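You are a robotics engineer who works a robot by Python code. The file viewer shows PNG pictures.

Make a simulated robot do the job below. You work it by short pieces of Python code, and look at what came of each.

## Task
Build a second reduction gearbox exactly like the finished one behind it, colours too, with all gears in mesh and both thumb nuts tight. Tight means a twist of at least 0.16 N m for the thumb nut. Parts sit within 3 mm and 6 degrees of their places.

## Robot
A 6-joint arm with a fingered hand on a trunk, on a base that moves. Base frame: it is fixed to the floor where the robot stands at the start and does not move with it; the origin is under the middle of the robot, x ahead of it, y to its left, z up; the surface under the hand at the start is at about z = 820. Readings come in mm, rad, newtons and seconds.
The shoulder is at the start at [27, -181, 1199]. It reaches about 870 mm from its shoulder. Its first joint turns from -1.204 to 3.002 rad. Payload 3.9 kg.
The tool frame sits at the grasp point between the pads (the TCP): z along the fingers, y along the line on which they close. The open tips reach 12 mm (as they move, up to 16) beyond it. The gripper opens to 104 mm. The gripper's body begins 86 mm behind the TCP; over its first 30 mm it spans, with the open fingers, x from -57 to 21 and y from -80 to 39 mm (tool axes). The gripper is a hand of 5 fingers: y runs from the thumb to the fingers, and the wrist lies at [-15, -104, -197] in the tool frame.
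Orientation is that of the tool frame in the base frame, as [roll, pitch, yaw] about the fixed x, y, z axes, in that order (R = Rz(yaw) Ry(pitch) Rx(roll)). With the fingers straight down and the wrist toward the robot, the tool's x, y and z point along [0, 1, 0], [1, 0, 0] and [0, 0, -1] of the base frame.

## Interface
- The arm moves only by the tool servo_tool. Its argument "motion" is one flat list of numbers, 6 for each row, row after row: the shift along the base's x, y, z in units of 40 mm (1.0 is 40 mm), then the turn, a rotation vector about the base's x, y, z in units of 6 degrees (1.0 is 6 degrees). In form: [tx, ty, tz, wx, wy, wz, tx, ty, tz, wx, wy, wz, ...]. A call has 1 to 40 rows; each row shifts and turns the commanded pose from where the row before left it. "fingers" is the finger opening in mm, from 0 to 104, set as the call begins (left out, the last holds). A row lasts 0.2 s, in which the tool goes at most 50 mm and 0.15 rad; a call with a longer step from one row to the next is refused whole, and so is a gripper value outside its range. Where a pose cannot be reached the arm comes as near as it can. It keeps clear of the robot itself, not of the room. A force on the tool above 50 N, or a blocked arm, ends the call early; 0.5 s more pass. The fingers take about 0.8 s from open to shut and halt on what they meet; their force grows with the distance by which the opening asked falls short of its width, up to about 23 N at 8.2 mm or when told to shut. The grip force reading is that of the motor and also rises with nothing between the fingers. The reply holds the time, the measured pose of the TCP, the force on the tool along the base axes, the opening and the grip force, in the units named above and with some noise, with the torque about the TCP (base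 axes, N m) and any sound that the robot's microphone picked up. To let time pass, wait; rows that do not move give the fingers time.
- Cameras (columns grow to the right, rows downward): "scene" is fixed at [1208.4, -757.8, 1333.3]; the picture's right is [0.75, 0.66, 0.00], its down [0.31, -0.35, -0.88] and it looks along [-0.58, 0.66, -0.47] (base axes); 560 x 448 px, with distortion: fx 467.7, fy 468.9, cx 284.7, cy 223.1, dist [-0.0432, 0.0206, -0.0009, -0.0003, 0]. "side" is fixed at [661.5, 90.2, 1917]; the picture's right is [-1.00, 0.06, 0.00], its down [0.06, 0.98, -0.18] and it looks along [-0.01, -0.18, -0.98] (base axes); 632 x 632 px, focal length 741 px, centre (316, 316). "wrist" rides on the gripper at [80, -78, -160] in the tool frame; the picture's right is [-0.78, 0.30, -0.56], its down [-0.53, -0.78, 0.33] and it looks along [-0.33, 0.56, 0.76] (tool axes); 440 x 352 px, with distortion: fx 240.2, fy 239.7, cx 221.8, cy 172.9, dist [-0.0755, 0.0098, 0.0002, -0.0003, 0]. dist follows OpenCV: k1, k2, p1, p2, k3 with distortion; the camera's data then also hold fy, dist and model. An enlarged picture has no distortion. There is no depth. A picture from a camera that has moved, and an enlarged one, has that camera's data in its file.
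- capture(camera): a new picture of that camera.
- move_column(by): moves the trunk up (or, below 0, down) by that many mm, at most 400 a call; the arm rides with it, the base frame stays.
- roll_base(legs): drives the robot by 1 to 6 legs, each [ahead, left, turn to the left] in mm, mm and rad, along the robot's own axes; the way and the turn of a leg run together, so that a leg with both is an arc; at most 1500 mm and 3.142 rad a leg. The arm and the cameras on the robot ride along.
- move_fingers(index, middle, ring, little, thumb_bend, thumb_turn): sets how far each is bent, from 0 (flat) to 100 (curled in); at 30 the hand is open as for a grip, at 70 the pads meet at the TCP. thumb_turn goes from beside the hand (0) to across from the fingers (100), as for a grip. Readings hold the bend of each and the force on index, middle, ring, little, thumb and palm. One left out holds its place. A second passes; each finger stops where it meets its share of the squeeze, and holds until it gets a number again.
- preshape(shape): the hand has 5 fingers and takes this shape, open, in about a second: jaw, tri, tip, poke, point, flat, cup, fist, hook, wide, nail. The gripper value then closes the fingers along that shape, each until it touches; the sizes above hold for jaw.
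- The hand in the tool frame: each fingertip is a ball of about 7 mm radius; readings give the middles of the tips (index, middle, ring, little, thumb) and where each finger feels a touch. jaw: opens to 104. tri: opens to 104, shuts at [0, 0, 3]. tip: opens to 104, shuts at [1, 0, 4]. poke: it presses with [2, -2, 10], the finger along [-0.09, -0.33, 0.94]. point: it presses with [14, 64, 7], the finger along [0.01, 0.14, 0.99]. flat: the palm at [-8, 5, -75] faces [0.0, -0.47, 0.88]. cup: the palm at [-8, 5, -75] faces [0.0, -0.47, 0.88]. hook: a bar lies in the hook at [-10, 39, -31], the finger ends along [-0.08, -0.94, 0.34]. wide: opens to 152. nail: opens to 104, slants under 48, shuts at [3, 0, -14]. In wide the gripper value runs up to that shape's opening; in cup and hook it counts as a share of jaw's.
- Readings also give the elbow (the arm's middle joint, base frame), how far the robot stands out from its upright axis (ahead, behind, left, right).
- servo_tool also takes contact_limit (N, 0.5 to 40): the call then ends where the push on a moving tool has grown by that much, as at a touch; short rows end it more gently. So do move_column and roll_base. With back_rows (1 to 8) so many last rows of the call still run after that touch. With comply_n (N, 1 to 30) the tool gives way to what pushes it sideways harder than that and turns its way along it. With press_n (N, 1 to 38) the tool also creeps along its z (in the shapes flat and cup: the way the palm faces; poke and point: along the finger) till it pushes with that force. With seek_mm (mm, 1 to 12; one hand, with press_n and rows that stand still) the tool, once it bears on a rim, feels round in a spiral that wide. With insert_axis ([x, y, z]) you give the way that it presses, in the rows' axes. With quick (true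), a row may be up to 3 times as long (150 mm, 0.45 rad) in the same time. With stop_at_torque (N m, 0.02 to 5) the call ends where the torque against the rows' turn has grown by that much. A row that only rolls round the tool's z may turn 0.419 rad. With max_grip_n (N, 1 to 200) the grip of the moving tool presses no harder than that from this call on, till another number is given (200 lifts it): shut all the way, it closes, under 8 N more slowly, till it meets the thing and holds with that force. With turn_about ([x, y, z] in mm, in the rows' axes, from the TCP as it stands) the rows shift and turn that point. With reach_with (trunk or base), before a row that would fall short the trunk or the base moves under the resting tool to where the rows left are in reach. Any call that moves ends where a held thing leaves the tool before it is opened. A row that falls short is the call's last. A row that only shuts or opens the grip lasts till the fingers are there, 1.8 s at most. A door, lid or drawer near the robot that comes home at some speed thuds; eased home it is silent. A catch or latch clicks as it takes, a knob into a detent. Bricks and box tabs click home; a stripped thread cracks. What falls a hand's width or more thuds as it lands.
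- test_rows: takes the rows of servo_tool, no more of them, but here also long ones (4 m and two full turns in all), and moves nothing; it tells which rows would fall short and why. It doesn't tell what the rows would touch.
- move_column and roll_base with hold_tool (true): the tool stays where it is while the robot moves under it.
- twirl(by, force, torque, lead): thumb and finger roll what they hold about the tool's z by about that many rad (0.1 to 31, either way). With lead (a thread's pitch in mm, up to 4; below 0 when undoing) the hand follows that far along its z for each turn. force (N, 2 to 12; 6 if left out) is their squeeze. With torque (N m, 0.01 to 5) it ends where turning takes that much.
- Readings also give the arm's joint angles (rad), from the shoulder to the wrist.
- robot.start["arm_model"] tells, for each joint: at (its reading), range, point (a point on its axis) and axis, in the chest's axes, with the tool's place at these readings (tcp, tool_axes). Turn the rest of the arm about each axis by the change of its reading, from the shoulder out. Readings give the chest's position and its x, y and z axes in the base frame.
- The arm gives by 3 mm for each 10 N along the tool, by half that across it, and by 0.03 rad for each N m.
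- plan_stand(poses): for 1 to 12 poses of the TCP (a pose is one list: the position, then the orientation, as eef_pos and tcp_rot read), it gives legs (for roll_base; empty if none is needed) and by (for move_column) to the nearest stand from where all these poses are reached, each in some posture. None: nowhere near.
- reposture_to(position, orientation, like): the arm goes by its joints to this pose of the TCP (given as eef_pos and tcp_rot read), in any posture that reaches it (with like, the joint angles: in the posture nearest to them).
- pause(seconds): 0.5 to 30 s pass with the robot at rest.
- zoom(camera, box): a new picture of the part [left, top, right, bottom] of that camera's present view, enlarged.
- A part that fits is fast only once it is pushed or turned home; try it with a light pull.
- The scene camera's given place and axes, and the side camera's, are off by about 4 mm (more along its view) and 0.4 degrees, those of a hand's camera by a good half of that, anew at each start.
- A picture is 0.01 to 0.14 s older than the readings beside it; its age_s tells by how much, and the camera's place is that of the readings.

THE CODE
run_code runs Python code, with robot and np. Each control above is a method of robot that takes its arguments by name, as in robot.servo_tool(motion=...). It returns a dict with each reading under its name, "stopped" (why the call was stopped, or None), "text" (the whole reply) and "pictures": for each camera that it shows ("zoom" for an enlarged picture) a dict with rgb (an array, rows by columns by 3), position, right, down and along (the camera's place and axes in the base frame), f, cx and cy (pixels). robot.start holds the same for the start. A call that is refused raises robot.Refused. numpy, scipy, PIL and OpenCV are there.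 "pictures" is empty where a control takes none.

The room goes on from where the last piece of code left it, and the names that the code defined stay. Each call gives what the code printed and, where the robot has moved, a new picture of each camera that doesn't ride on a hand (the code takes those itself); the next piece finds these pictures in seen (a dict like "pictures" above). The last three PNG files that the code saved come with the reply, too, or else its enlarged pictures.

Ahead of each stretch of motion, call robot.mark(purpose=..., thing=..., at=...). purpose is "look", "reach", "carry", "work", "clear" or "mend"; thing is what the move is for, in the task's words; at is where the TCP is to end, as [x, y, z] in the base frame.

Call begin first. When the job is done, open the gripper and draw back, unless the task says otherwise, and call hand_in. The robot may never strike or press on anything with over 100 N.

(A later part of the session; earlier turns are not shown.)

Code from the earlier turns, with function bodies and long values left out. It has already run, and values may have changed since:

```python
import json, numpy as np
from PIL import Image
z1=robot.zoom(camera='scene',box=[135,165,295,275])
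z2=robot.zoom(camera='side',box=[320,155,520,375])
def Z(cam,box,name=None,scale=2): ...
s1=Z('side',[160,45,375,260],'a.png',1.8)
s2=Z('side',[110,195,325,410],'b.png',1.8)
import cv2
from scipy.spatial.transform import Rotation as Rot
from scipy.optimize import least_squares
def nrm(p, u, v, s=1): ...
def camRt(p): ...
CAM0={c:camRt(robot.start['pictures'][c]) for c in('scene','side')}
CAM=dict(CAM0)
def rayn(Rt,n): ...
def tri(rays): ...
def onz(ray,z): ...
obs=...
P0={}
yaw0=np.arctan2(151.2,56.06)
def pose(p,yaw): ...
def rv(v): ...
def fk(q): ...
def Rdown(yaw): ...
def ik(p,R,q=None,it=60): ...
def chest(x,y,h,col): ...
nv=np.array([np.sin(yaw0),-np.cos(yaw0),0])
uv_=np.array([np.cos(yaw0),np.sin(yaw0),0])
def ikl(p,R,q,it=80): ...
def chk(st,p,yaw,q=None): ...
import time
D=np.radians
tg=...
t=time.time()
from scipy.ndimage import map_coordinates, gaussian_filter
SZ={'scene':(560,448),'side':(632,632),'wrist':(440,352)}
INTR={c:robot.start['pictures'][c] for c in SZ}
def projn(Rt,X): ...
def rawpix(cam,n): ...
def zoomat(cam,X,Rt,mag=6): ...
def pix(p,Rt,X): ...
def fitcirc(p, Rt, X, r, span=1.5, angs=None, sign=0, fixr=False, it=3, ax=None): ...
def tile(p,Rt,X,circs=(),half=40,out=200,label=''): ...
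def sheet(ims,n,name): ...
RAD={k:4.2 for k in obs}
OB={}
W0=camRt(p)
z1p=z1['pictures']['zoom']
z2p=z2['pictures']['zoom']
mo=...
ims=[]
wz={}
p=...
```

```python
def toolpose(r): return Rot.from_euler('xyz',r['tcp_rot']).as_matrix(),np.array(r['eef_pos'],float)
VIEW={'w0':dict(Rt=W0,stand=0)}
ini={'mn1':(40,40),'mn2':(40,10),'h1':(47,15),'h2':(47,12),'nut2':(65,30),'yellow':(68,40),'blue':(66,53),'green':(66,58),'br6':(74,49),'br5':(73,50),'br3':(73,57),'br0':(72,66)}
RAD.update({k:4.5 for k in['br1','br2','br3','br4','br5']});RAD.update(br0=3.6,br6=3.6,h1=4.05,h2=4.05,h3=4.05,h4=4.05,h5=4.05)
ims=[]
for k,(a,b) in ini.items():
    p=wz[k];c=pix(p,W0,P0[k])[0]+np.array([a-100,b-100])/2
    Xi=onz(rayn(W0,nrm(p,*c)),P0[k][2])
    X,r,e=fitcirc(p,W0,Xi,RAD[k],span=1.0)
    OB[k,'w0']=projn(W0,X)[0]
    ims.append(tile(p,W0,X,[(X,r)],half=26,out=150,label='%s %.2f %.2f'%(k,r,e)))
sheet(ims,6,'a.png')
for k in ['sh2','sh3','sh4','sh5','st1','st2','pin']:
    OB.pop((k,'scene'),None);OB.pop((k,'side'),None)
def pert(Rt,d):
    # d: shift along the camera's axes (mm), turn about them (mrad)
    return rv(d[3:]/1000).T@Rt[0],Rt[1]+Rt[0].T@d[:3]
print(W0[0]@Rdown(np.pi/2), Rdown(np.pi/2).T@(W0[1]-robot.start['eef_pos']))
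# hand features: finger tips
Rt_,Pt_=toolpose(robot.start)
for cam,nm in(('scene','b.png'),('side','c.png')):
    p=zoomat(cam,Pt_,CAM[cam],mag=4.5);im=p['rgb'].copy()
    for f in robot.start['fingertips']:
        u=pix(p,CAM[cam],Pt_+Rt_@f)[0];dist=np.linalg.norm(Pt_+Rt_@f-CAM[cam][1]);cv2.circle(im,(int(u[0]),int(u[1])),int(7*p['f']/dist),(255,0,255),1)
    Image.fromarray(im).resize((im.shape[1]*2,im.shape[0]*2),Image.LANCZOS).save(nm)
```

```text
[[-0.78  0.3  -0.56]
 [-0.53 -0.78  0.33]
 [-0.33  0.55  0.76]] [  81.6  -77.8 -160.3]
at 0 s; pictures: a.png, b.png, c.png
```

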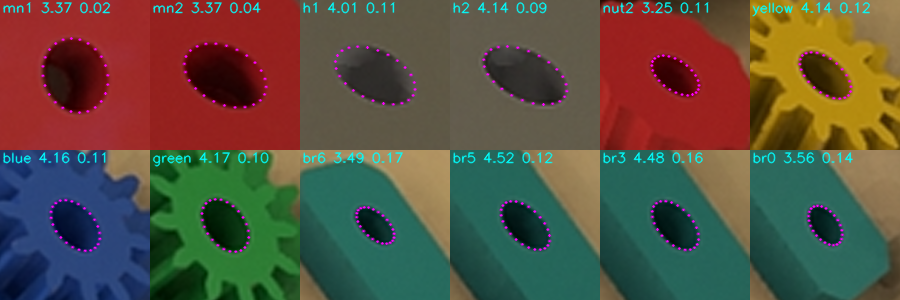

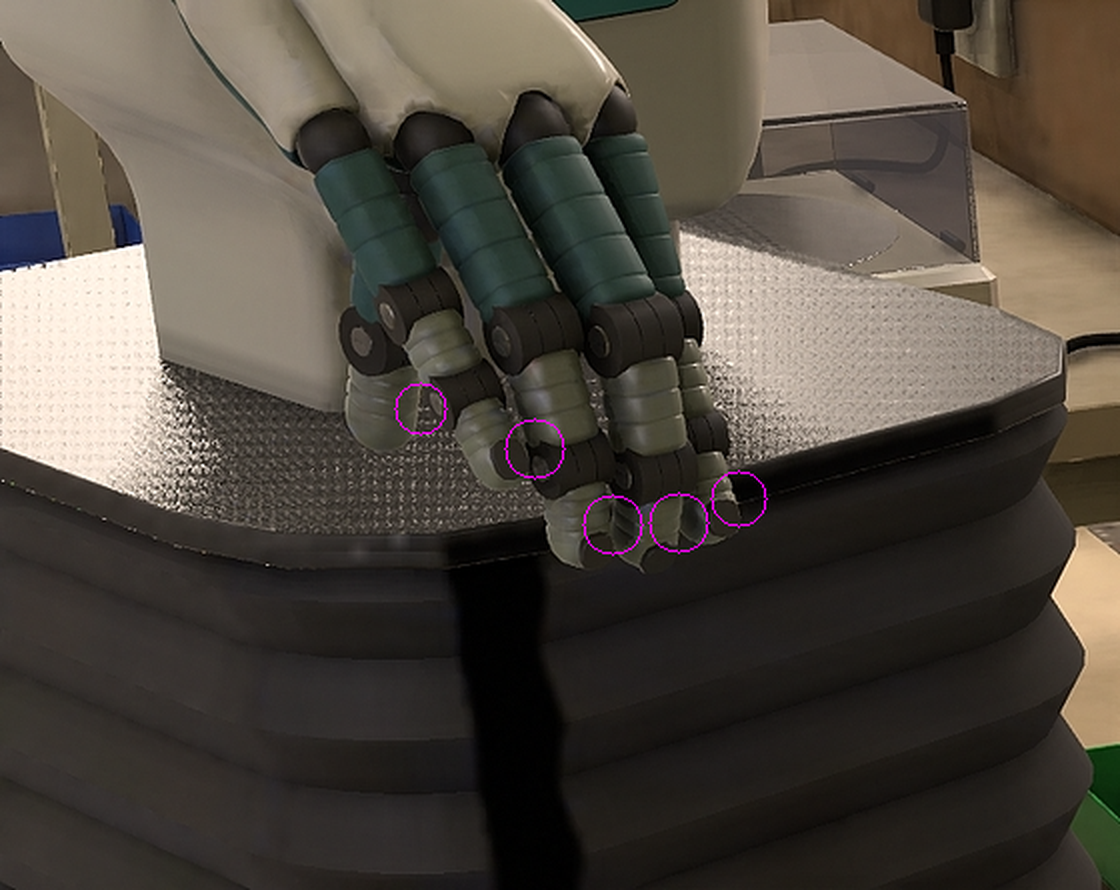

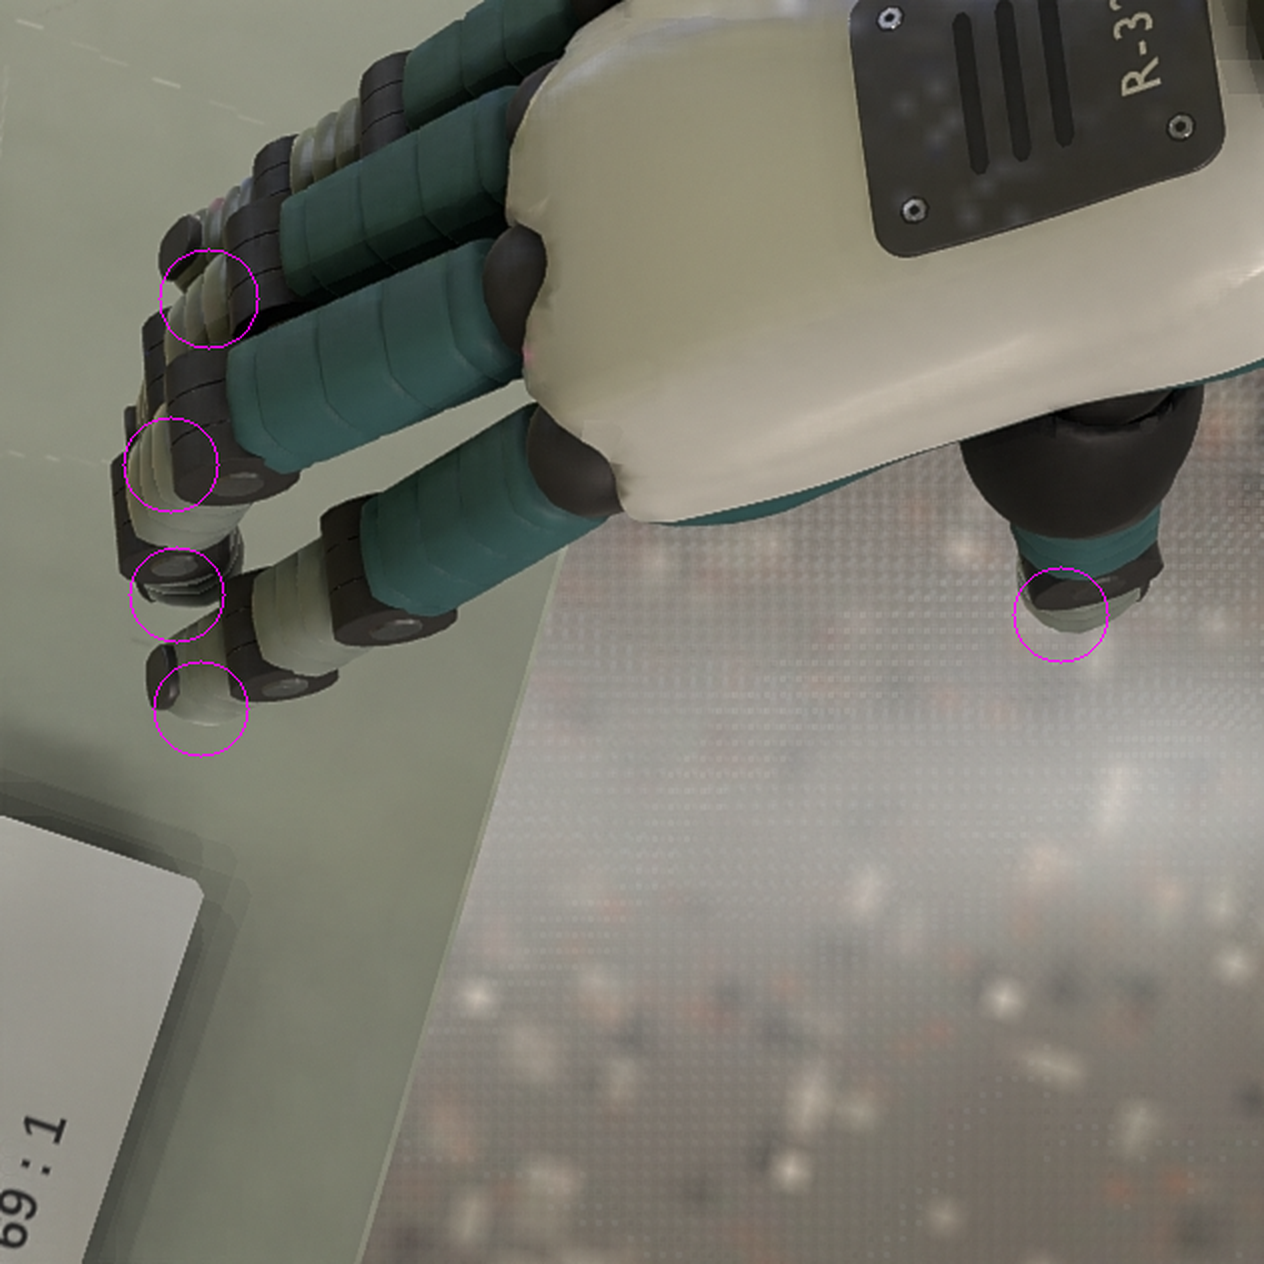

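```python
KN=[] # known points: (cam, X, n, sigma_mm)
pS=zoomat('scene',Pt_,CAM['scene'],mag=4.5);pT=zoomat('side',Pt_,CAM['side'],mag=4.5)
F=[Pt_+Rt_@f for f in robot.start['fingertips']]
for i,u in [(4,(385,420)),(0,(708,512)),(1,(648,540)),(2,(578,537)),(3,(492,460))]: KN.append(('scene',F[i],nrm(pS,*u,2),2.5))
for i,u in [(0,(203,678)),(4,(1072,583))]: KN.append(('side',F[i],nrm(pT,*u,2),2.0))
LM={k:P0[k].copy() for k in P0}
DEL={'scene':np.zeros(6),'side':np.zeros(6),'wrist':np.zeros(6)}
LEVEL=[['h1','h2','h3','h4','h5'],['br0','br1','br2','br3','br4','br5','br6'],['orange','green','blue','red','yellow'],['mn1','mn2']]
WEAK=set(['pil1','pil2','sp2','sp3','sp4'])
SIGV=[0.4,1.0]
from scipy.sparse import lil_matrix
def viewRt(v,dl=None,dv=None):
    if v in CAM0: return pert(CAM0[v],DEL[v] if dl is None else dl[v])
    V=VIEW[v]
    return pert(pert(V['Rt'],(DEL if dl is None else dl)['wrist']),V.get('d',np.zeros(6)) if dv is None else dv)
def BA(verbose=True):
    keys=sorted({k for k,v in OB if sum((k,w) in OB for w in list(VIEW)+['scene','side'])>=2})
    vs=[v for v in VIEW if any(w==v for k,w in OB)]
    x0=np.r_[DEL['scene'],DEL['side'],DEL['wrist'],np.concatenate([VIEW[v].get('d',np.zeros(6)) for v in vs]),np.concatenate([LM[k] for k in keys])]
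    ki={k:i for i,k in enumerate(keys)};nv_=len(vs)
    byv={v:[k for k,w in OB if w==v and k in ki] for v in vs+['scene','side']}
    def un(x):
        return {'scene':x[:6],'side':x[6:12],'wrist':x[12:18]},x[18:18+6*nv_].reshape(-1,6),x[18+6*nv_:].reshape(-1,3)
    def f(x,det=False):
        dl,dv,L=un(x);out=[];dd={}
        s=np.array([4,4,6,7,7,7.])
        out+=[dl['scene']/s,dl['side']/s,dl['wrist']/(s*0.6)]
        for i,v in enumerate(vs): out.append(dv[i]/np.r_[[SIGV[0]]*3,[SIGV[1]]*3]/VIEW[v].get('loose',1))
        for v,ks in byv.items():
            if not ks: continue
            Rt=viewRt(v,dl,dv[vs.index(v)] if v in vs else None)
            X=L[[ki[k] for k in ks]];n=np.array([OB[k,v] for k in ks])
            fz={'scene':2800,'side':4450}.get(v,1440)
            e=(projn(Rt,X)-n)*fz
            sg=np.array([1.2 if k in WEAK else 0.35 for k in ks])
            out.append((e/sg[:,None]).ravel());dd[v]=e
        for cam,X,n,sg in KN:
            Rt=viewRt(cam,dl);out.append((projn(Rt,X)[0]-n)*np.linalg.norm(X-Rt[1])/sg)
        for g in LEVEL:
            z=np.array([L[ki[k],2] for k in g if k in ki])
            if len(z)>1: out.append((z-z.mean())/0.1)
        return dd if det else np.concatenate(out)
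    s=least_squares(f,x0,method='trf',loss='soft_l1',f_scale=2.5,max_nfev=30)
    dl,dv,L=un(s.x)
    for c in DEL: DEL[c]=dl[c].copy()
    for i,v in enumerate(vs): VIEW[v]['d']=dv[i].copy()
    for k in keys: LM[k]=L[ki[k]].copy()
    for c in('scene','side'): CAM[c]=viewRt(c)
    if verbose:
        print('cost',round(s.cost,1),{c:DEL[c] for c in DEL})
        dd=f(s.x,True)
        for v in dd: print(v,len(dd[v]),'rms px %.2f'%np.sqrt((dd[v]**2).mean()),'worst',byv[v][np.linalg.norm(dd[v],axis=1).argmax()],'%.2f'%np.linalg.norm(dd[v],axis=1).max(),VIEW[v]['d'] if v in VIEW else '')
    return keys
keys=BA()
for k in keys: print(k,LM[k])
print([np.linalg.norm(LM['h%d'%i]-LM['h%d'%(i+1)]) for i in range(1,5)],[np.linalg.norm(LM['br%d'%i]-LM['br%d'%(i+1)]) for i in range(6)])
```

```text
cost 7.8 {'scene': array([-1.14,  0.53, -1.38,  4.22,  9.81, -0.97]), 'side': array([ 1.79,  2.88,  0.26, -2.27, -2.59, -0.38]), 'wrist': array([ 2.46,  1.51,  3.42, -1.64,  1.04, -4.31])}
w0 12 rms px 0.11 worst nut2 0.29 [ 0.06  0.04  0.04 -0.09  0.06 -0.23]
scene 27 rms px 0.09 worst sp4 0.33 
side 27 rms px 0.08 worst sp4 0.34 
blue [ 764.63 -236.57  842.64]
br0 [ 815.13 -354.93  832.79]
br1 [ 830.48 -315.66  832.81]
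br2 [ 845.19 -278.11  832.8 ]
br3 [ 859.83 -240.56  832.81]
br4 [ 874.53 -202.97  832.81]
br5 [ 889.23 -165.44  832.81]
br6 [ 904.6  -126.21  832.78]
green [ 727.89 -316.67  842.62]
h1 [652.53  46.72 840.85]
h2 [666.7   84.51 840.84]
h3 [680.85 122.19 840.83]
h4 [695.05 160.02 840.86]
h5 [709.2  197.79 840.82]
mn1 [ 459.18 -284.66  917.05]
mn2 [555.8  -58.82 917.04]
nut1 [ 765.38 -412.26  836.78]
nut2 [787.21 -16.54 836.87]
orange [ 691.1  -410.33  842.61]
pil1 [ 619.88 -335.58  880.36]
pil2 [ 640.15 -285.7   880.29]
purple [ 606.36 -397.23  868.87]
red [ 768.74 -145.53  842.64]
sp2 [ 868.13 -373.56  842.09]
sp3 [ 824.18 -505.57  851.11]
sp4 [ 808.38 -420.34  860.11]
yellow [847.54 -69.17 842.62]
[np.float64(40.36306993227658), np.float64(40.25124304898345), np.float64(40.40673869843288), np.float64(40.332372515394354)] [np.float64(42.15451278315068), np.float64(40.337367056500405), np.float64(40.29863336188091), np.float64(40.36138006681798), np.float64(40.30473525536379), np.float64(42.140844245047816)]
at 0 s; pictures: 121_zoom.png, 122_zoom.png
```

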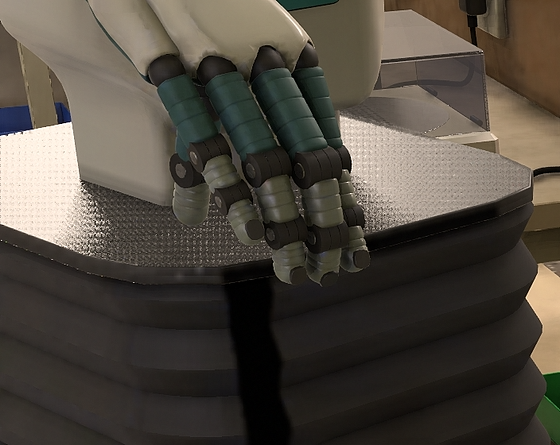

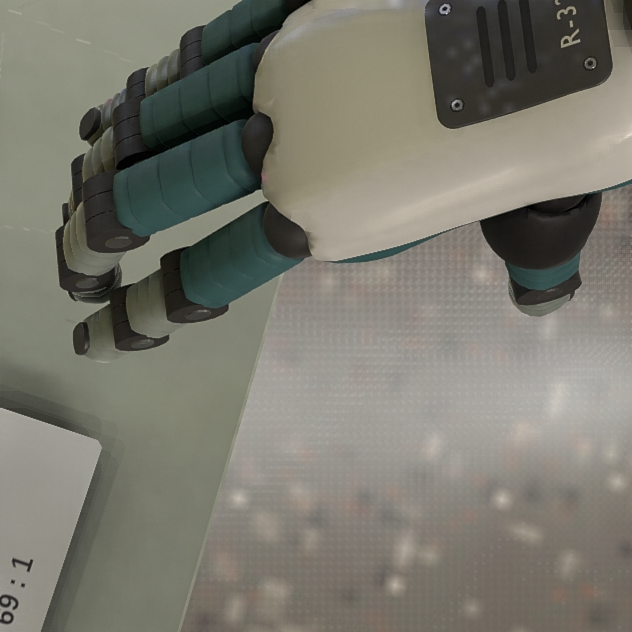

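```python
def fitcyl(p,Rt,A,B,r,span=1.5,n=25,it=3,sides=(1,-1),dbg=None,thr=0.15):
    # silhouette centre line between A and B; returns corrected A,B (moved across the view only), radius, residual
    img=gaussian_filter(p['rgb'].astype(float),(0.7,0.7,0));A=np.array(A,float);B=np.array(B,float)
    H,W=img.shape[:2]
    for k in range(it):
        ax=(B-A)/np.linalg.norm(B-A);w=np.cross(ax,A-Rt[1]);w/=np.linalg.norm(w)
        t=np.linspace(0,1,n);rr=np.linspace(r-span,r+span,61);T=[];S=[];E=[];Wt=[]
        for sd in sides:
            pts=A+t[:,None,None]*(B-A)+sd*rr[None,:,None]*w
            uv=pix(p,Rt,pts.reshape(-1,3))
            prof=np.stack([map_coordinates(img[...,c],[uv[:,1],uv[:,0]],order=1,mode='nearest') for c in range(3)],-1).reshape(n,61,3)
            G=gaussian_filter(np.linalg.norm(np.gradient(prof,axis=1),axis=2),(0,1.0))
            j=G.argmax(1);T+=list(t);S+=[sd]*n;E+=list(rr[j]*sd);Wt+=list(G.max(1))
        T,S,E,Wt=map(np.array,(T,S,E,Wt));Wt=np.sqrt(np.clip(Wt/np.median(Wt),0.001,1))
        s=least_squares(lambda v:np.r_[Wt*(E-(v[0]*(1-T)+v[1]*T)-S*(r+v[2])),v[2]*(1 if len(sides)==2 else 100)],[0,0,0],loss='cauchy',f_scale=thr)
        Ao,Bo=A,B;A=A+s.x[0]*w;B=B+s.x[1]*w;span=max(0.6,span*0.6)
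    if dbg is not None:
        dbg+=list(pix(p,Rt,Ao+T[:,None]*(Bo-Ao)+E[:,None]*w))
    return A,B,r+s.x[2],float(np.median(np.abs(s.fun)))
def axis_from(planes,z0,z1):
    # planes: (camera place, A, B); returns points at z0, z1
    N=[];d=[]
    for o,A,B in planes:
        n=np.cross(A-o,B-o);n/=np.linalg.norm(n);N.append(n);d.append(n@o)
    N=np.array(N);d=np.array(d)
    return [np.r_[np.linalg.lstsq(N[:,:2],d-N[:,2]*z,rcond=None)[0],z] for z in(z0,z1)]
def show(p,pts=(),name=None,scale=2,c=None,half=None):
    im=cv2.resize(p['rgb'],None,fx=scale,fy=scale,interpolation=cv2.INTER_CUBIC)
    for u in pts: cv2.circle(im,(int(((u[0]+.5)*scale-.5)*16),int(((u[1]+.5)*scale-.5)*16)),18,(255,0,255),-1,cv2.LINE_AA,4)
    if c is not None:
        hx,hy=half;M=np.float32([[1,0,hx*scale-c[0]*scale],[0,1,hy*scale-c[1]*scale]]);im=cv2.warpAffine(im,M,(int(2*hx*scale),int(2*hy*scale)))
    if name: Image.fromarray(im).save(name)
    return im
obs['sh1']=(None,(s1,765,882,1.8))
SH={};ims=[];ims2=[]
for k in ['sh1','sh2','sh3','sh4','sh5']:
    Xi=onz(rayn(CAM['side'],nrm(*obs[k][1])),903.5)
    p=zoomat('side',Xi,CAM['side']);X,r,e=fitcirc(p,CAM['side'],Xi,2.8,span=0.6,fixr=True)
    ps=zoomat('scene',X-[0,0,35],CAM['scene']);d=[]
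    A,B,r2,e2=fitcyl(ps,CAM['scene'],X-[0,0,55],X-[0,0,4],4,span=2,it=4,dbg=d)
    ims.append(show(ps,d+list(pix(ps,CAM['scene'],X)),c=pix(ps,CAM['scene'],X-[0,0,40])[0],half=(35,125),scale=3))
    d=[];A2,B2,r3,e3=fitcyl(p,CAM['side'],A,B-[0,0,8],4,span=1.5,it=4,dbg=d)
    ims2.append(show(p,d+list(pix(p,CAM['side'],X)),c=pix(p,CAM['side'],X-[0,0,40])[0],half=(45,70),scale=2.5))
    a,b=axis_from([(CAM['scene'][1],A,B),(CAM['side'][1],A2,B2)],825,903.5)
    SH[k]=(a,b,X);print(k,X,r2,e2,r3,e3,a,b,'lean deg',np.degrees((b-a)[:2]/78.5))
sheet(ims,5,'a.png');sheet(ims2,5,'b.png')
```

```text
sh1 [ 658.57 -237.18  903.5 ] 3.9643859158961208 0.06823812402391827 3.979695188418561 0.03779024749681037 [ 658.42 -236.82  825.  ] [ 658.55 -236.78  903.5 ] lean deg [0.1  0.03]
sh2 [ 676.24 -191.69  903.5 ] 3.981920272275575 0.05348042696549005 3.9600670789429526 0.03529406122434396 [ 676.13 -191.69  825.  ] [ 676.26 -191.48  903.5 ] lean deg [0.1  0.15]
sh3 [ 693.49 -145.36  903.5 ] 3.940344774199625 0.06324360913299643 3.990630866733653 0.02804360133991708 [ 693.28 -144.99  825.  ] [ 693.35 -145.2   903.5 ] lean deg [ 0.05 -0.15]
sh4 [712.28 -99.02 903.5 ] 4.027244989480494 0.06456693410983005 4.010083030383032 0.025252364820951542 [712.05 -98.71 825.  ] [712.14 -98.93 903.5 ] lean deg [ 0.07 -0.16]
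sh5 [729.78 -51.57 903.5 ] 4.001962845167256 0.05697947122209435 3.9992581883157943 0.021965166698003635 [729.73 -51.71 825.  ] [729.82 -51.83 903.5 ] lean deg [ 0.07 -0.09]
at 0 s; pictures: a.png, b.png
```

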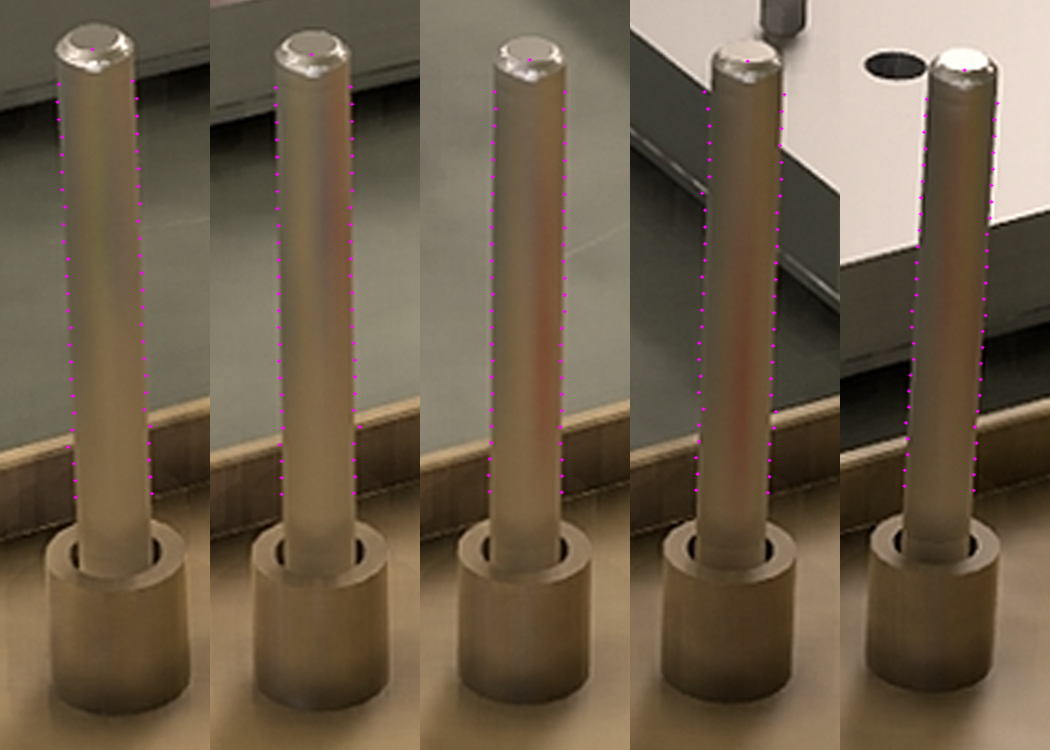

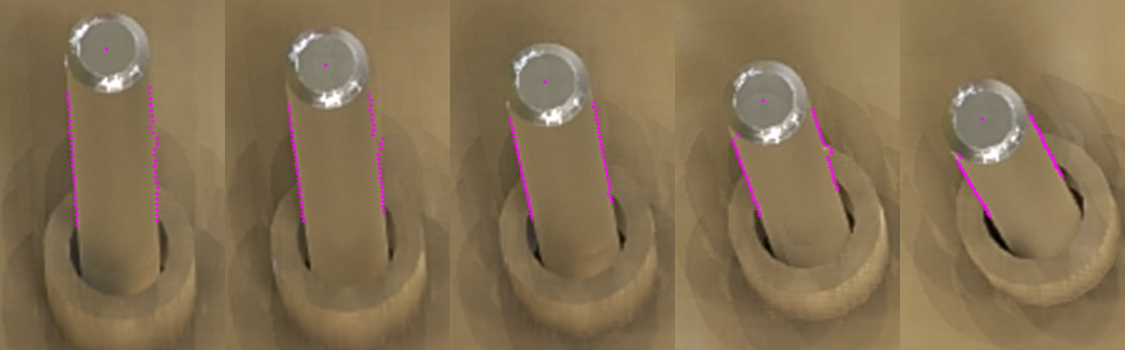

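```python
H=np.array([LM['h%d'%i] for i in range(1,6)]);U=(H[4]-H[0]);U[2]=0;U/=np.linalg.norm(U);N=np.array([U[1],-U[0],0]);ZB=H[:,2].mean();EZ=np.array([0,0,1.])
print(U,np.degrees(np.arctan2(U[1],U[0])),ZB)
ims=[]
for k,r in(('st1',2.0),('st2',2.0),('pin',3.0),('sh1',2.8),('sh2',2.8),('sh3',2.8),('sh4',2.8),('sh5',2.8)):
    if k[:2]=='sh': X0=SH[k][1]+[0,0,1.3]
    else:
        X0=tri([rayn(CAM[c],nrm(*obs[k][i])) for i,c in enumerate(('scene','side'))])[0]
        if k=='st1': X0=H[0]-42.15*U+72*EZ
        if k=='st2': X0=H[4]+42.15*U+72*EZ
    for cam in('scene','side'):
        p=zoomat(cam,X0,CAM[cam]);X,rr,e=fitcirc(p,CAM[cam],X0,r,span=0.6,fixr=True)
        OB[k,cam]=projn(CAM[cam],X)[0];ims.append(tile(p,CAM[cam],X,[(X,r)],half=22,out=150,label='%s %.2f'%(k,e)))
    LM[k]=tri([rayn(CAM[c],OB[k,c]) for c in('scene','side')])[0];RAD[k]=r;print(k,LM[k],(LM[k]-H[4])@U,(LM[k]-H[4])@N,LM[k][2]-ZB)
sheet(ims,8,'a.png')
# model overlay
um=LM['mn2']-LM['mn1'];um/=np.linalg.norm(um)
p=robot.zoom(camera='scene',box=[145,165,285,260])['pictures']['zoom'];pts=[]
a=np.radians(np.arange(-140,60,6))
for i,hh in enumerate([36,27,18,9,0]):
    c=LM['mn1']+um*(42.15+40.33*i);c[2]=ZB
    for z,r in((0,8),(hh,30),(hh+8,30),(hh+18,14)): pts+=list(pix(p,CAM['scene'],c+np.c_[r*np.cos(a),r*np.sin(a),0*a+z]))
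show(p,pts,'b.png',2.2)
ims=[]
for k in['nut1','nut2','mn1','mn2','purple','sp2']:
    p=zoomat('scene',LM[k],CAM['scene']);ims.append(tile(p,CAM['scene'],LM[k]-[0,0,8 if k!='purple' else 20],[],half=60 if k!='purple' else 100,out=360,label=k))
sheet(ims,3,'c.png')
```

```text
[0.35 0.94 0.  ] 69.43614762994648 840.8423964607524
st1 [637.77   7.15 912.41] -203.5774982275417 0.08092233301395647 71.56461768819906
st2 [723.98 237.24 912.29] 42.13161387985776 -0.02378221808637925 71.44943817657611
pin [671.44 211.03 881.01] -0.8610926420692783 -40.0068419759631 40.16453983865472
sh1 [ 658.54 -236.75  904.68] -424.6424057983431 105.19880082123404 63.83422986662276
sh2 [ 676.35 -191.53  904.78] -376.04577327907464 105.98827139153478 63.9328539729695
sh3 [ 693.46 -145.14  904.69] -326.60519676800834 105.7175049975228 63.84827567860668
sh4 [712.16 -98.82 904.67] -276.67062697885814 106.95419553959066 63.82986583401964
sh5 [729.62 -51.43 904.76] -226.1635485242211 106.65113564785291 63.919894181063
at 0 s; pictures: a.png, b.png, c.png
```

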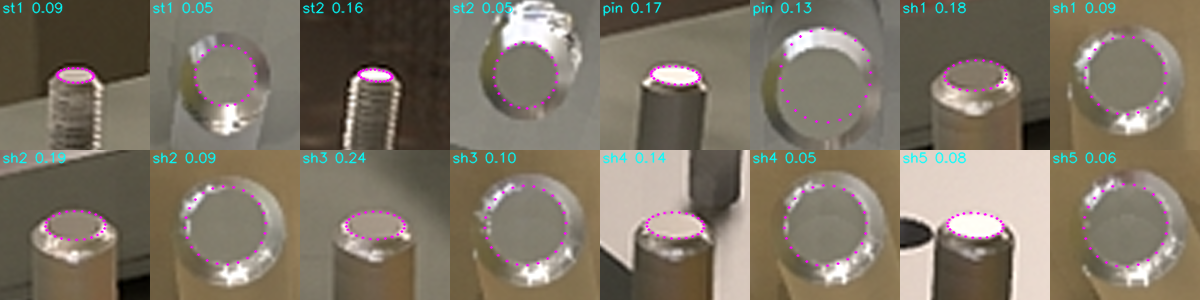

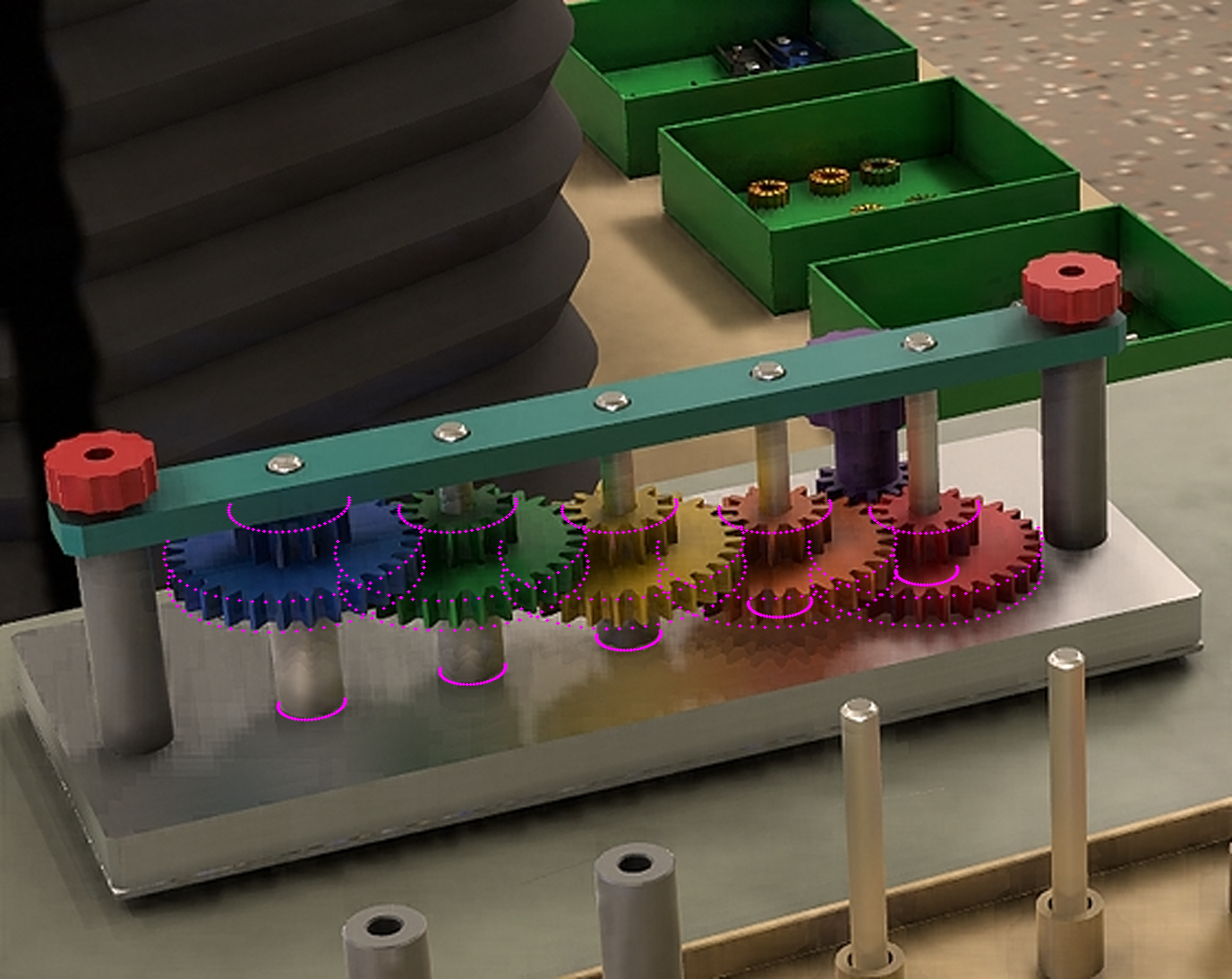

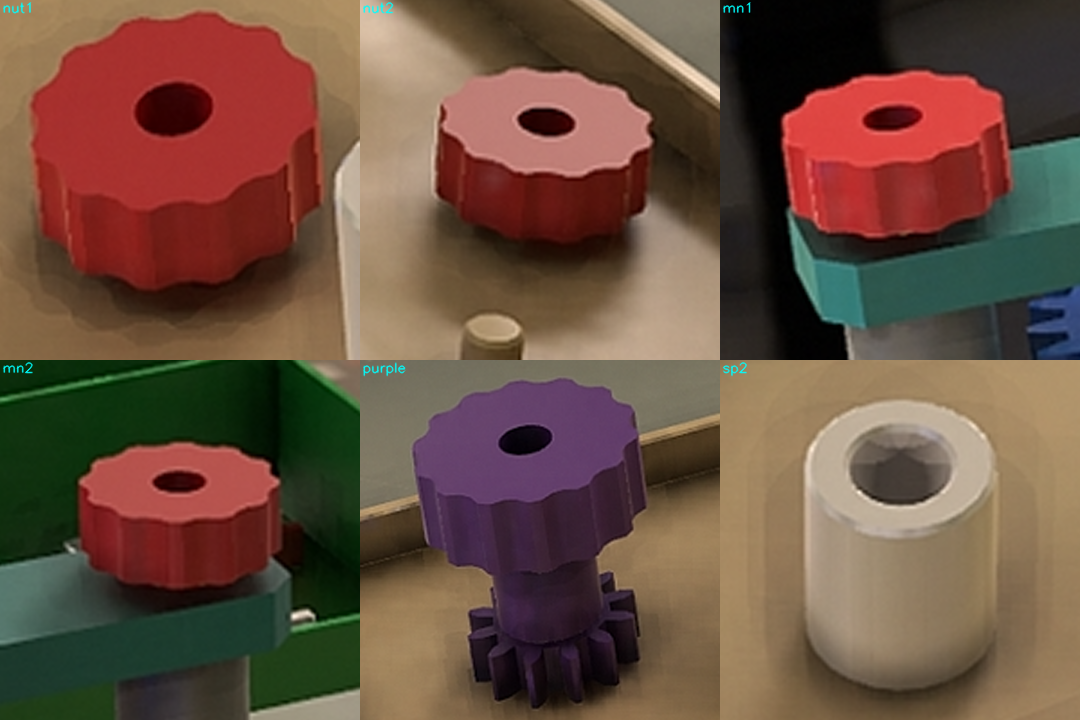

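```python
p=zoomat('side',LM['pin'],CAM['side']);X,rr,e=fitcirc(p,CAM['side'],onz(rayn(CAM['side'],nrm(*obs['pin'][1])),881),3.0,span=0.8);OB['pin','side']=projn(CAM['side'],X)[0];print(rr,e)
LM['pin']=tri([rayn(CAM[c],OB['pin',c]) for c in('scene','side')])[0];print(LM['pin'],(LM['pin']-H[4])@U,(LM['pin']-H[4])@N)
X0=onz(rayn(CAM['side'],nrm(s2,191,99,1.8)),833.8);ims=[]
for k in ['sp1','sp2','sp3','sp4','pil1','pil2']:
    X0=X0 if k=='sp1' else LM[k]+[0,0,0.6]
    for cam in('scene','side'):
        p=zoomat(cam,X0,CAM[cam])
        r0=4.95 if k[0]=='s' else 4.05
        X,rr,e=fitcirc(p,CAM[cam],X0,4.2 if k=='sp1' else r0,span=0.9 if k=='sp1' else 0.35);ims.append(tile(p,CAM[cam],X,[(X,rr),(X0,8)],half=45,out=200,label='%s %.2f %.2f'%(k,rr,e)))
        if k=='sp1': OB[k,cam]=projn(CAM[cam],X)[0]
    if k=='sp1': LM[k]=tri([rayn(CAM[c],OB[k,c]) for c in('scene','side')])[0];RAD[k]=4.2;WEAK.add(k);print(LM[k])
sheet(ims,6,'a.png')
yaw0=np.arctan2(U[1],U[0]);nv=N;uv_=U
def P3(k,z): return np.r_[LM[k][:2],z]
free=list(range(-90,61,15))
tg={'h5lo':(P3('h5',858),[45]),'h5hi':(P3('h5',950),[45]),'st2':(P3('st2',925),[45,60,75]),'st2hi':(P3('st2',985),[45,60,75]),'st1':(P3('st1',900),[15,30,45]),'h1':(P3('h1',880),[45]),'pin':(P3('pin',880),[45,60,75]),'h3':(P3('h3',905),[0]),
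'sp3':(P3('sp3',845),[-30,-15,0]),'sp2':(P3('sp2',838),[-15,0]),'sp1':(P3('sp1',835),[-15,0,15]),'br':(P3('br3',832),[0]),'yel':(P3('yellow',842),[15,30]),'sh1':(P3('sh1',940),[-15,0,15,30]),'sh3':(P3('sh3',940),[0,15,30]),'orange':(P3('orange',842),[-45,-30,-15,0]),'green':(P3('green',842),[-30,-15,0]),
'purple':(P3('purple',870),free[:7]),'pil1':(P3('pil1',880),free[:7]),'pil2':(P3('pil2',880),free[:7])}
def evalst(st,keys=None):
    out={}
    for k,(p,ys) in tg.items():
        if keys and k not in keys: continue
        best=(-9,None)
        for y in ys:
            q,e,m,el=chk(st,p,yaw0+D(y));m[2]-=0.3
            s=m.min() if e<1 else -1-e/1000
            if s>best[0]: best=(round(float(s),2),y,int(m.argmin()),int(el[2]),int(el@N))
        out[k]=best
    return out
def mkst(th,uu,nn=110,col=0):
    xy=nn*N+uu*U; return (xy[0],xy[1],D(th)+yaw0-np.pi/2,col)
for th,uu,col in [(52,-75,30),(55,-75,0),(55,-75,40),(55,-50,0),(55,-50,40),(58,-75,0),(58,-75,40),(58,-50,40),(55,-25,40)]:
    o=evalst(mkst(th,uu,110,col));print(th,uu,col,'elbow',min((v[3],v[4]) for v in o.values() if v[0]>0),{k:v[:3] for k,v in o.items() if v[0]<0.1})
```

```text
3.5055255665417873 0.1142260889709435
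[671.53 211.37 880.92] -0.5183146050140173 -40.04005057919117
[ 899.38 -271.81  833.51]
52 -75 30 elbow (938, 319) {'h5hi': (0.08, 45, 1), 'h3': (0.03, 0, 1), 'purple': (-0.03, -60, 4)}
55 -75 0 elbow (910, 339) {'h3': (0.07, 0, 1), 'sh1': (0.02, 0, 2), 'purple': (-0.19, -90, 4), 'pil1': (-0.07, -45, 4), 'pil2': (0.04, -15, 2)}
55 -75 40 elbow (939, 329) {'h3': (0.08, 0, 1), 'sh1': (0.07, 0, 2), 'purple': (-0.07, -75, 4), 'pil1': (0.06, -30, 2)}
55 -50 0 elbow (906, 321) {'h3': (0.08, 0, 1), 'sh1': (-0.05, -15, 4), 'orange': (-1.01, -45, 4), 'purple': (-1.03, -90, 5), 'pil1': (-0.12, -60, 4), 'pil2': (0.03, -30, 4)}
55 -50 40 elbow (931, 333) {'h3': (0.09, 0, 1), 'sh1': (0.05, -15, 4), 'purple': (-0.01, -90, 4), 'pil1': (0.09, -45, 2)}
58 -75 0 elbow (908, 331) {'sh1': (-0.07, -15, 4), 'orange': (-1.03, -45, 2), 'purple': (-1.03, -90, 5), 'pil1': (-0.09, -60, 4), 'pil2': (0.01, -30, 4)}
58 -75 40 elbow (933, 343) {'sh1': (0.04, -15, 4), 'purple': (0.07, -90, 5), 'pil1': (0.08, -45, 2), 'pil2': (0.09, -30, 4)}
58 -50 40 elbow (929, 324) {'sh1': (0.01, -15, 2), 'orange': (-1.01, -45, 4), 'purple': (-1.03, -90, 5), 'pil1': (-0.15, -75, 4), 'pil2': (0.08, -30, 2)}
55 -25 40 elbow (927, 313) {'sh1': (0.01, -15, 2), 'orange': (-1.0, -45, 2), 'purple': (-1.02, -90, 5), 'pil2': (0.08, -30, 2)}
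at 0 s; pictures: a.png
```

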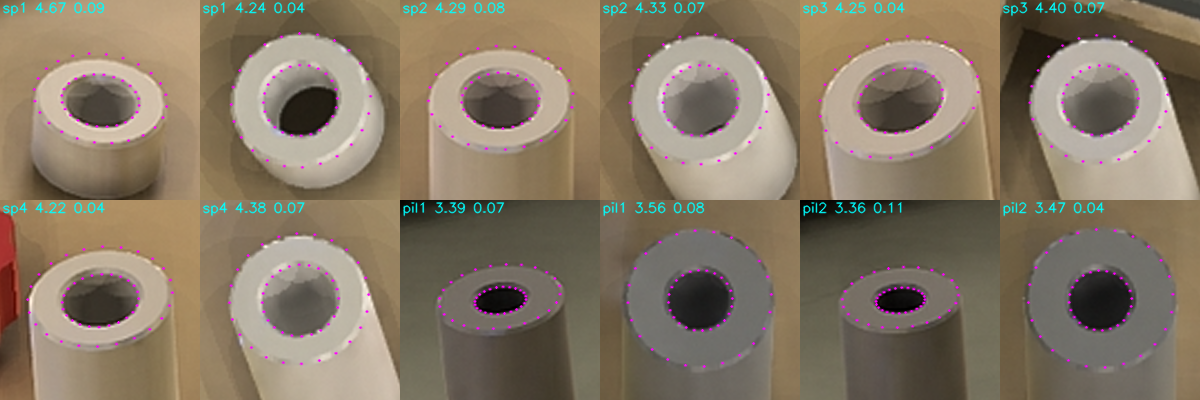

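```python
robot.mark(purpose='reach',thing='first shaft',at=[729.6,-51.4,897])
r=robot.preshape(shape='tip');print(r['text']);LAST=r
Rt_,Pt_=toolpose(r)
for cam,nm in(('scene','b.png'),('side','c.png')):
    p=zoomat(cam,Pt_+[0,0,40],CAM[cam],mag=4);im=p['rgb'].copy()
    for f in r['fingertips']:
        u=pix(p,CAM[cam],Pt_+Rt_@f)[0];dist=np.linalg.norm(Pt_+Rt_@f-CAM[cam][1]);cv2.circle(im,(int(u[0]),int(u[1])),int(7*p['f']/dist),(255,0,255),1)
    Image.fromarray(im).resize((int(im.shape[1]*1.5),int(im.shape[0]*1.5)),Image.LANCZOS).save(nm)
w=robot.capture(camera='wrist')['pictures']['wrist'];Wn=camRt(w)
print(Rt_.T@(Wn[1]-Pt_),np.round(Wn[0]@Rt_,4).tolist(),w['position'],np.round(w['along'],4).tolist())
Image.fromarray(w['rgb']).resize((880,704),Image.LANCZOS).save('a.png')
```

```text
clock: 0.9
eef_pos: [384.9, -233.2, 1065.9]
tcp_rot: [-3.142, -0.003, 1.57]
ft_force: [-0.3, 0.5, -0.6]
ft_torque: [-0.01, 0.01, 0.02]
finger_gap: 103.5
grasp_force: 0.1
shape: tip
bend: [31.0, 90.0, 92.0, 92.0, 30.0, 97.0]
finger forces: [0.0, 0.0, 0.0, 0.0, 0.0, 0.1]
fingertips: [[0.6, 57.8, 4.0], [-8.4, -3.9, -42.1], [-25.3, -7.1, -50.0], [-36.6, -8.8, -56.0], [0.2, -58.8, 2.0]]
joint angles: [0.71, 0.855, 0.0, 2.297, -2.147, 2.025, -2.552]
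elbow: [180.2, -430.2, 1042.6]
trunk travel left (down, up): [-304.0, 153.0]
robot x, y, heading: [0.5, -0.8, 0.003]
stands out: [452.0, 284.0, 284.0, 515.0]
chest position: [-12.9, -3.9, 1201.1]
chest axes: [[0.998, 0.0002, -0.0635], [0.0, 1.0, 0.0031], [0.0635, -0.0031, 0.998]]
[  81.52  -77.1  -159.79] [[-0.7761, 0.297, -0.5562], [-0.5347, -0.7776, 0.3309], [-0.3342, 0.5542, 0.7623]] [ 307.8 -152.1 1225.9] [0.5543, -0.3324, -0.7631]
at 1 s; pictures: scene, side, b.png, c.png, a.png
```

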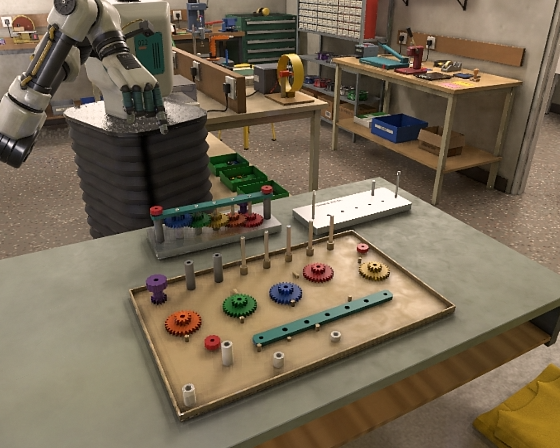

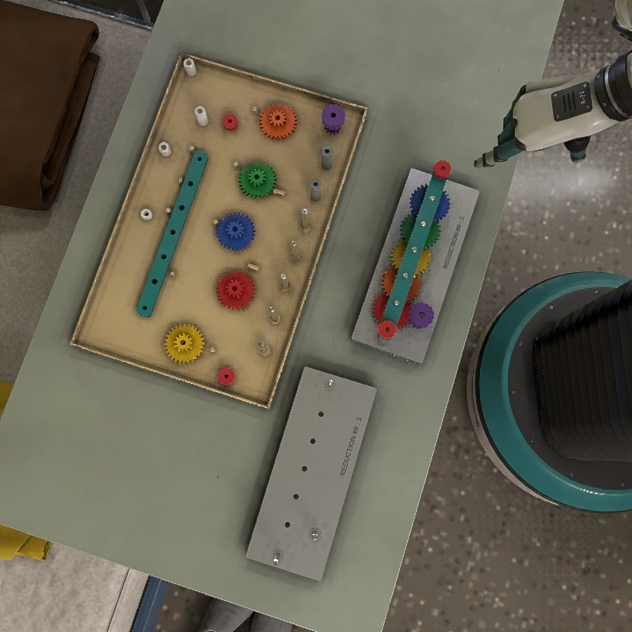

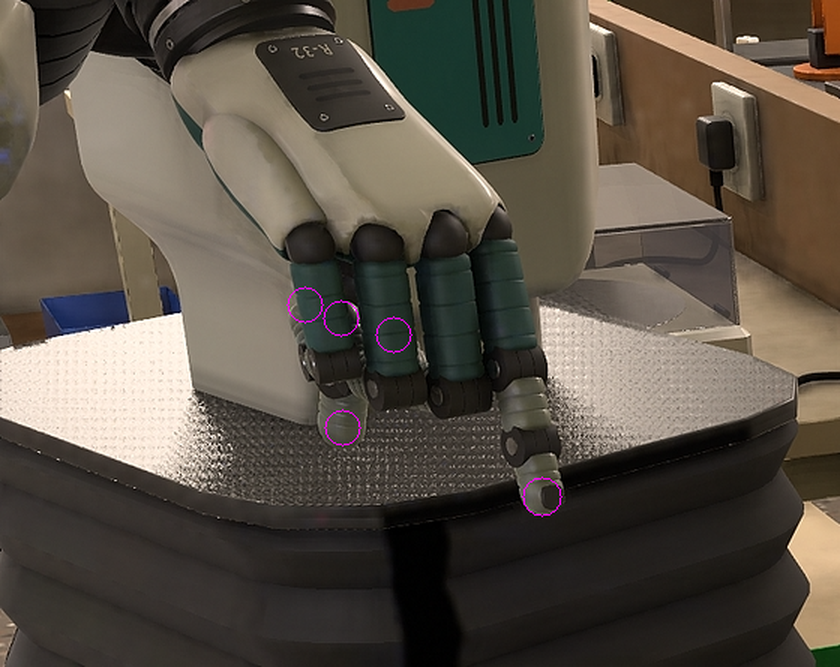

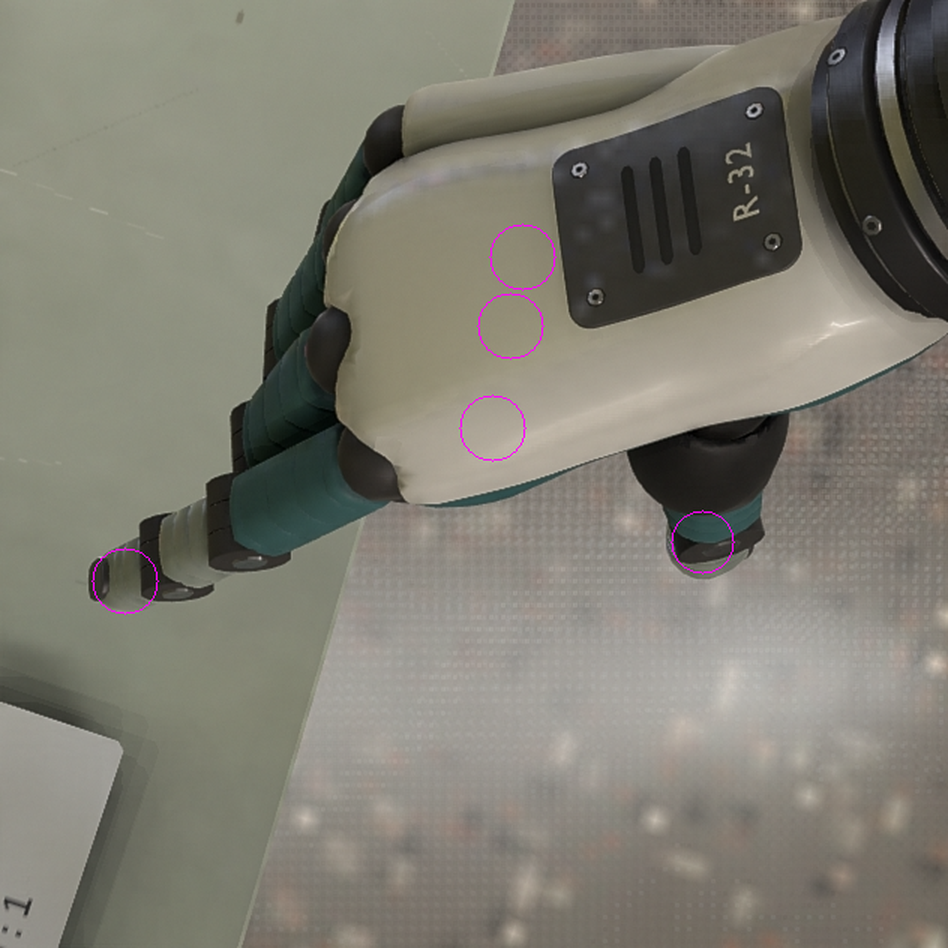

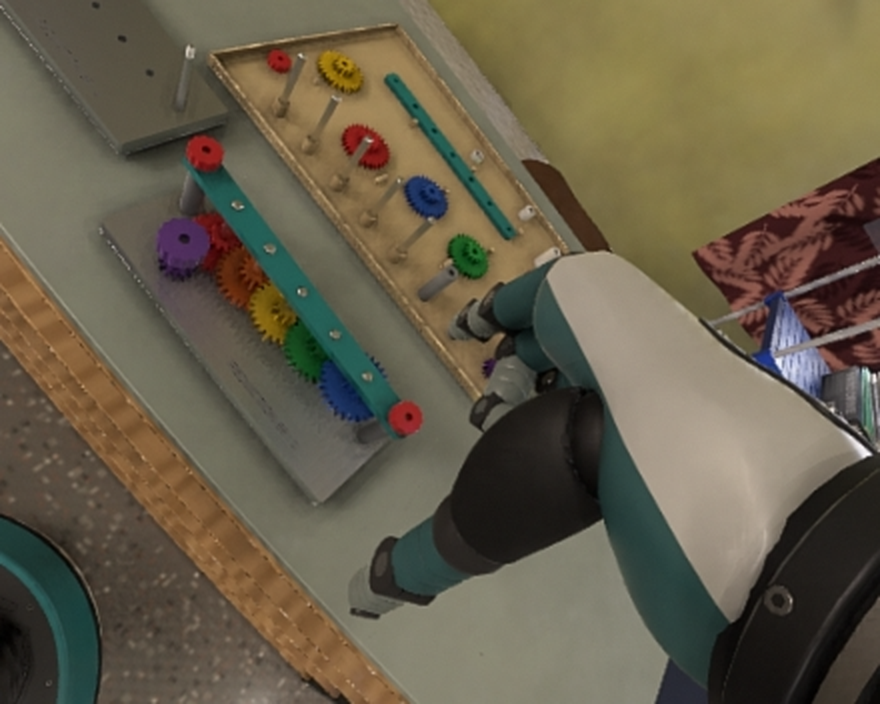

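```python
def cur_st(r): 
    x,y,h=r['robot x, y, heading'];return (x,y,h,r['chest position'][2]-1201.1)
def xfer(p,yaw,stA,stB):
    # pose as seen from stand A, re-expressed for the robot standing at B
    Rz=rv([0,0,stB[2]-stA[2]]);return Rz@(np.array(p)-[stA[0],stA[1],stA[3]])+[stB[0],stB[1],stB[3]],yaw+stB[2]-stA[2]
stA=mkst(53,-75,110,0);print(stA)
pp,yy=xfer(P3('sh5',1010),yaw0+D(30),stA,cur_st(r));print(pp,yy)
q,e,m,el=chk(cur_st(r),pp,yy);print(q,e,m,el);qpre=q
qa=np.array(r['joint angles']);c,Rc=chest(*cur_st(r))
for s in np.linspace(0,1,11):
    P,R_,pts,_=fk(qa+(q-qa)*s);print(round(s,1),Rc@P+c,(Rc@R_)[:,2],Rc@pts[2]+c)
```

```text
(np.float64(76.64711898463129), np.float64(-108.85871187624707), np.float64(0.5661175728055214), 0)
[ 583.31 -300.81 1010.  ] 1.1723705988362003
[ 0.83  0.11  0.    1.69 -0.14 -1.84  0.27] 0.01804034771346308 [1.98 0.51 0.83 2.72 0.17 2.73] [ 275.84 -215.42  982.73]
0.0 [ 383.94 -228.97 1068.63] [-0. -0. -1.] [ 181.97 -430.49 1044.4 ]
0.1 [ 410.67 -132.38 1126.89] [ 0.1   0.52 -0.85] [ 194.8  -413.49 1031.92]
0.2 [ 408.93  -70.24 1227.73] [ 0.04  0.92 -0.39] [ 207.11 -395.19 1020.76]
0.3 [ 397.63  -72.04 1345.79] [-0.09  0.97  0.23] [ 218.81 -375.69 1010.97]
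0.4 [ 399.59 -141.33 1442.61] [-0.17  0.61  0.77] [ 229.81 -355.1  1002.58]
0.5 [ 429.25 -252.72 1482.94] [-0.09 -0.01  1.  ] [ 239.99 -333.53  995.63]
0.6 [ 484.76 -363.3  1450.5 ] [ 0.12 -0.6   0.79] [ 249.28 -311.1   990.13]
0.7 [ 548.79 -432.26 1354.78] [ 0.34 -0.91  0.25] [ 257.59 -287.95  986.09]
0.8 [ 597.25 -438.21 1225.88] [ 0.43 -0.82 -0.38] [ 264.83 -264.2   983.52]
0.9 [ 610.8  -385.95 1100.98] [ 0.31 -0.45 -0.84] [ 270.94 -239.98  982.41]
1.0 [ 583.31 -300.83 1009.95] [ 0. -0. -1.] [ 275.84 -215.42  982.73]
at 1 s; pictures: none, as the robot has not moved
```

```python
pp,yy=xfer(P3('sh5',1000),yaw0+D(30),stA,cur_st(LAST))
q,e,m,el=chk(cur_st(LAST),pp,yy);print(q,m)
try:
    r=robot.reposture_to(position=[float(v) for v in pp],orientation=[float(np.pi),0.,float(yy)],like=[float(v) for v in q]);print(r['text']);LAST=r
except robot.Refused as ex: print('refused',ex)
```

```text
[ 0.8   0.11  0.    1.69 -0.14 -1.82  0.28] [1.96 0.51 0.83 2.73 0.19 2.72]
clock: 8.6
eef_pos: [584.2, -299.8, 1000.0]
tcp_rot: [3.139, 0.001, 1.175]
ft_force: [-0.7, 0.2, -0.1]
ft_torque: [-0.01, 0.01, 0.0]
finger_gap: 103.8
grasp_force: 0.1
shape: tip
bend: [30.0, 93.0, 95.0, 96.0, 30.0, 97.0]
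finger forces: [0.0, 0.0, 0.0, 0.0, 0.0, 0.0]
fingertips: [[0.3, 57.7, 1.7], [-9.2, -3.6, -46.3], [-24.7, -8.1, -54.9], [-37.5, -8.0, -61.6], [0.9, -59.8, 1.7]]
joint angles: [0.808, 0.094, 0.0, 1.698, -0.148, -1.827, 0.269]
elbow: [273.5, -211.2, 978.1]
trunk travel left (down, up): [-304.0, 153.0]
robot x, y, heading: [0.5, -0.8, 0.003]
stands out: [648.0, 284.0, 284.0, 367.0]
chest position: [-10.5, -2.2, 1199.7]
chest axes: [[0.9979, 0.0002, -0.0646], [0.0, 1.0, 0.0022], [0.0646, -0.0022, 0.9979]]
at 9 s; pictures: scene, side
```

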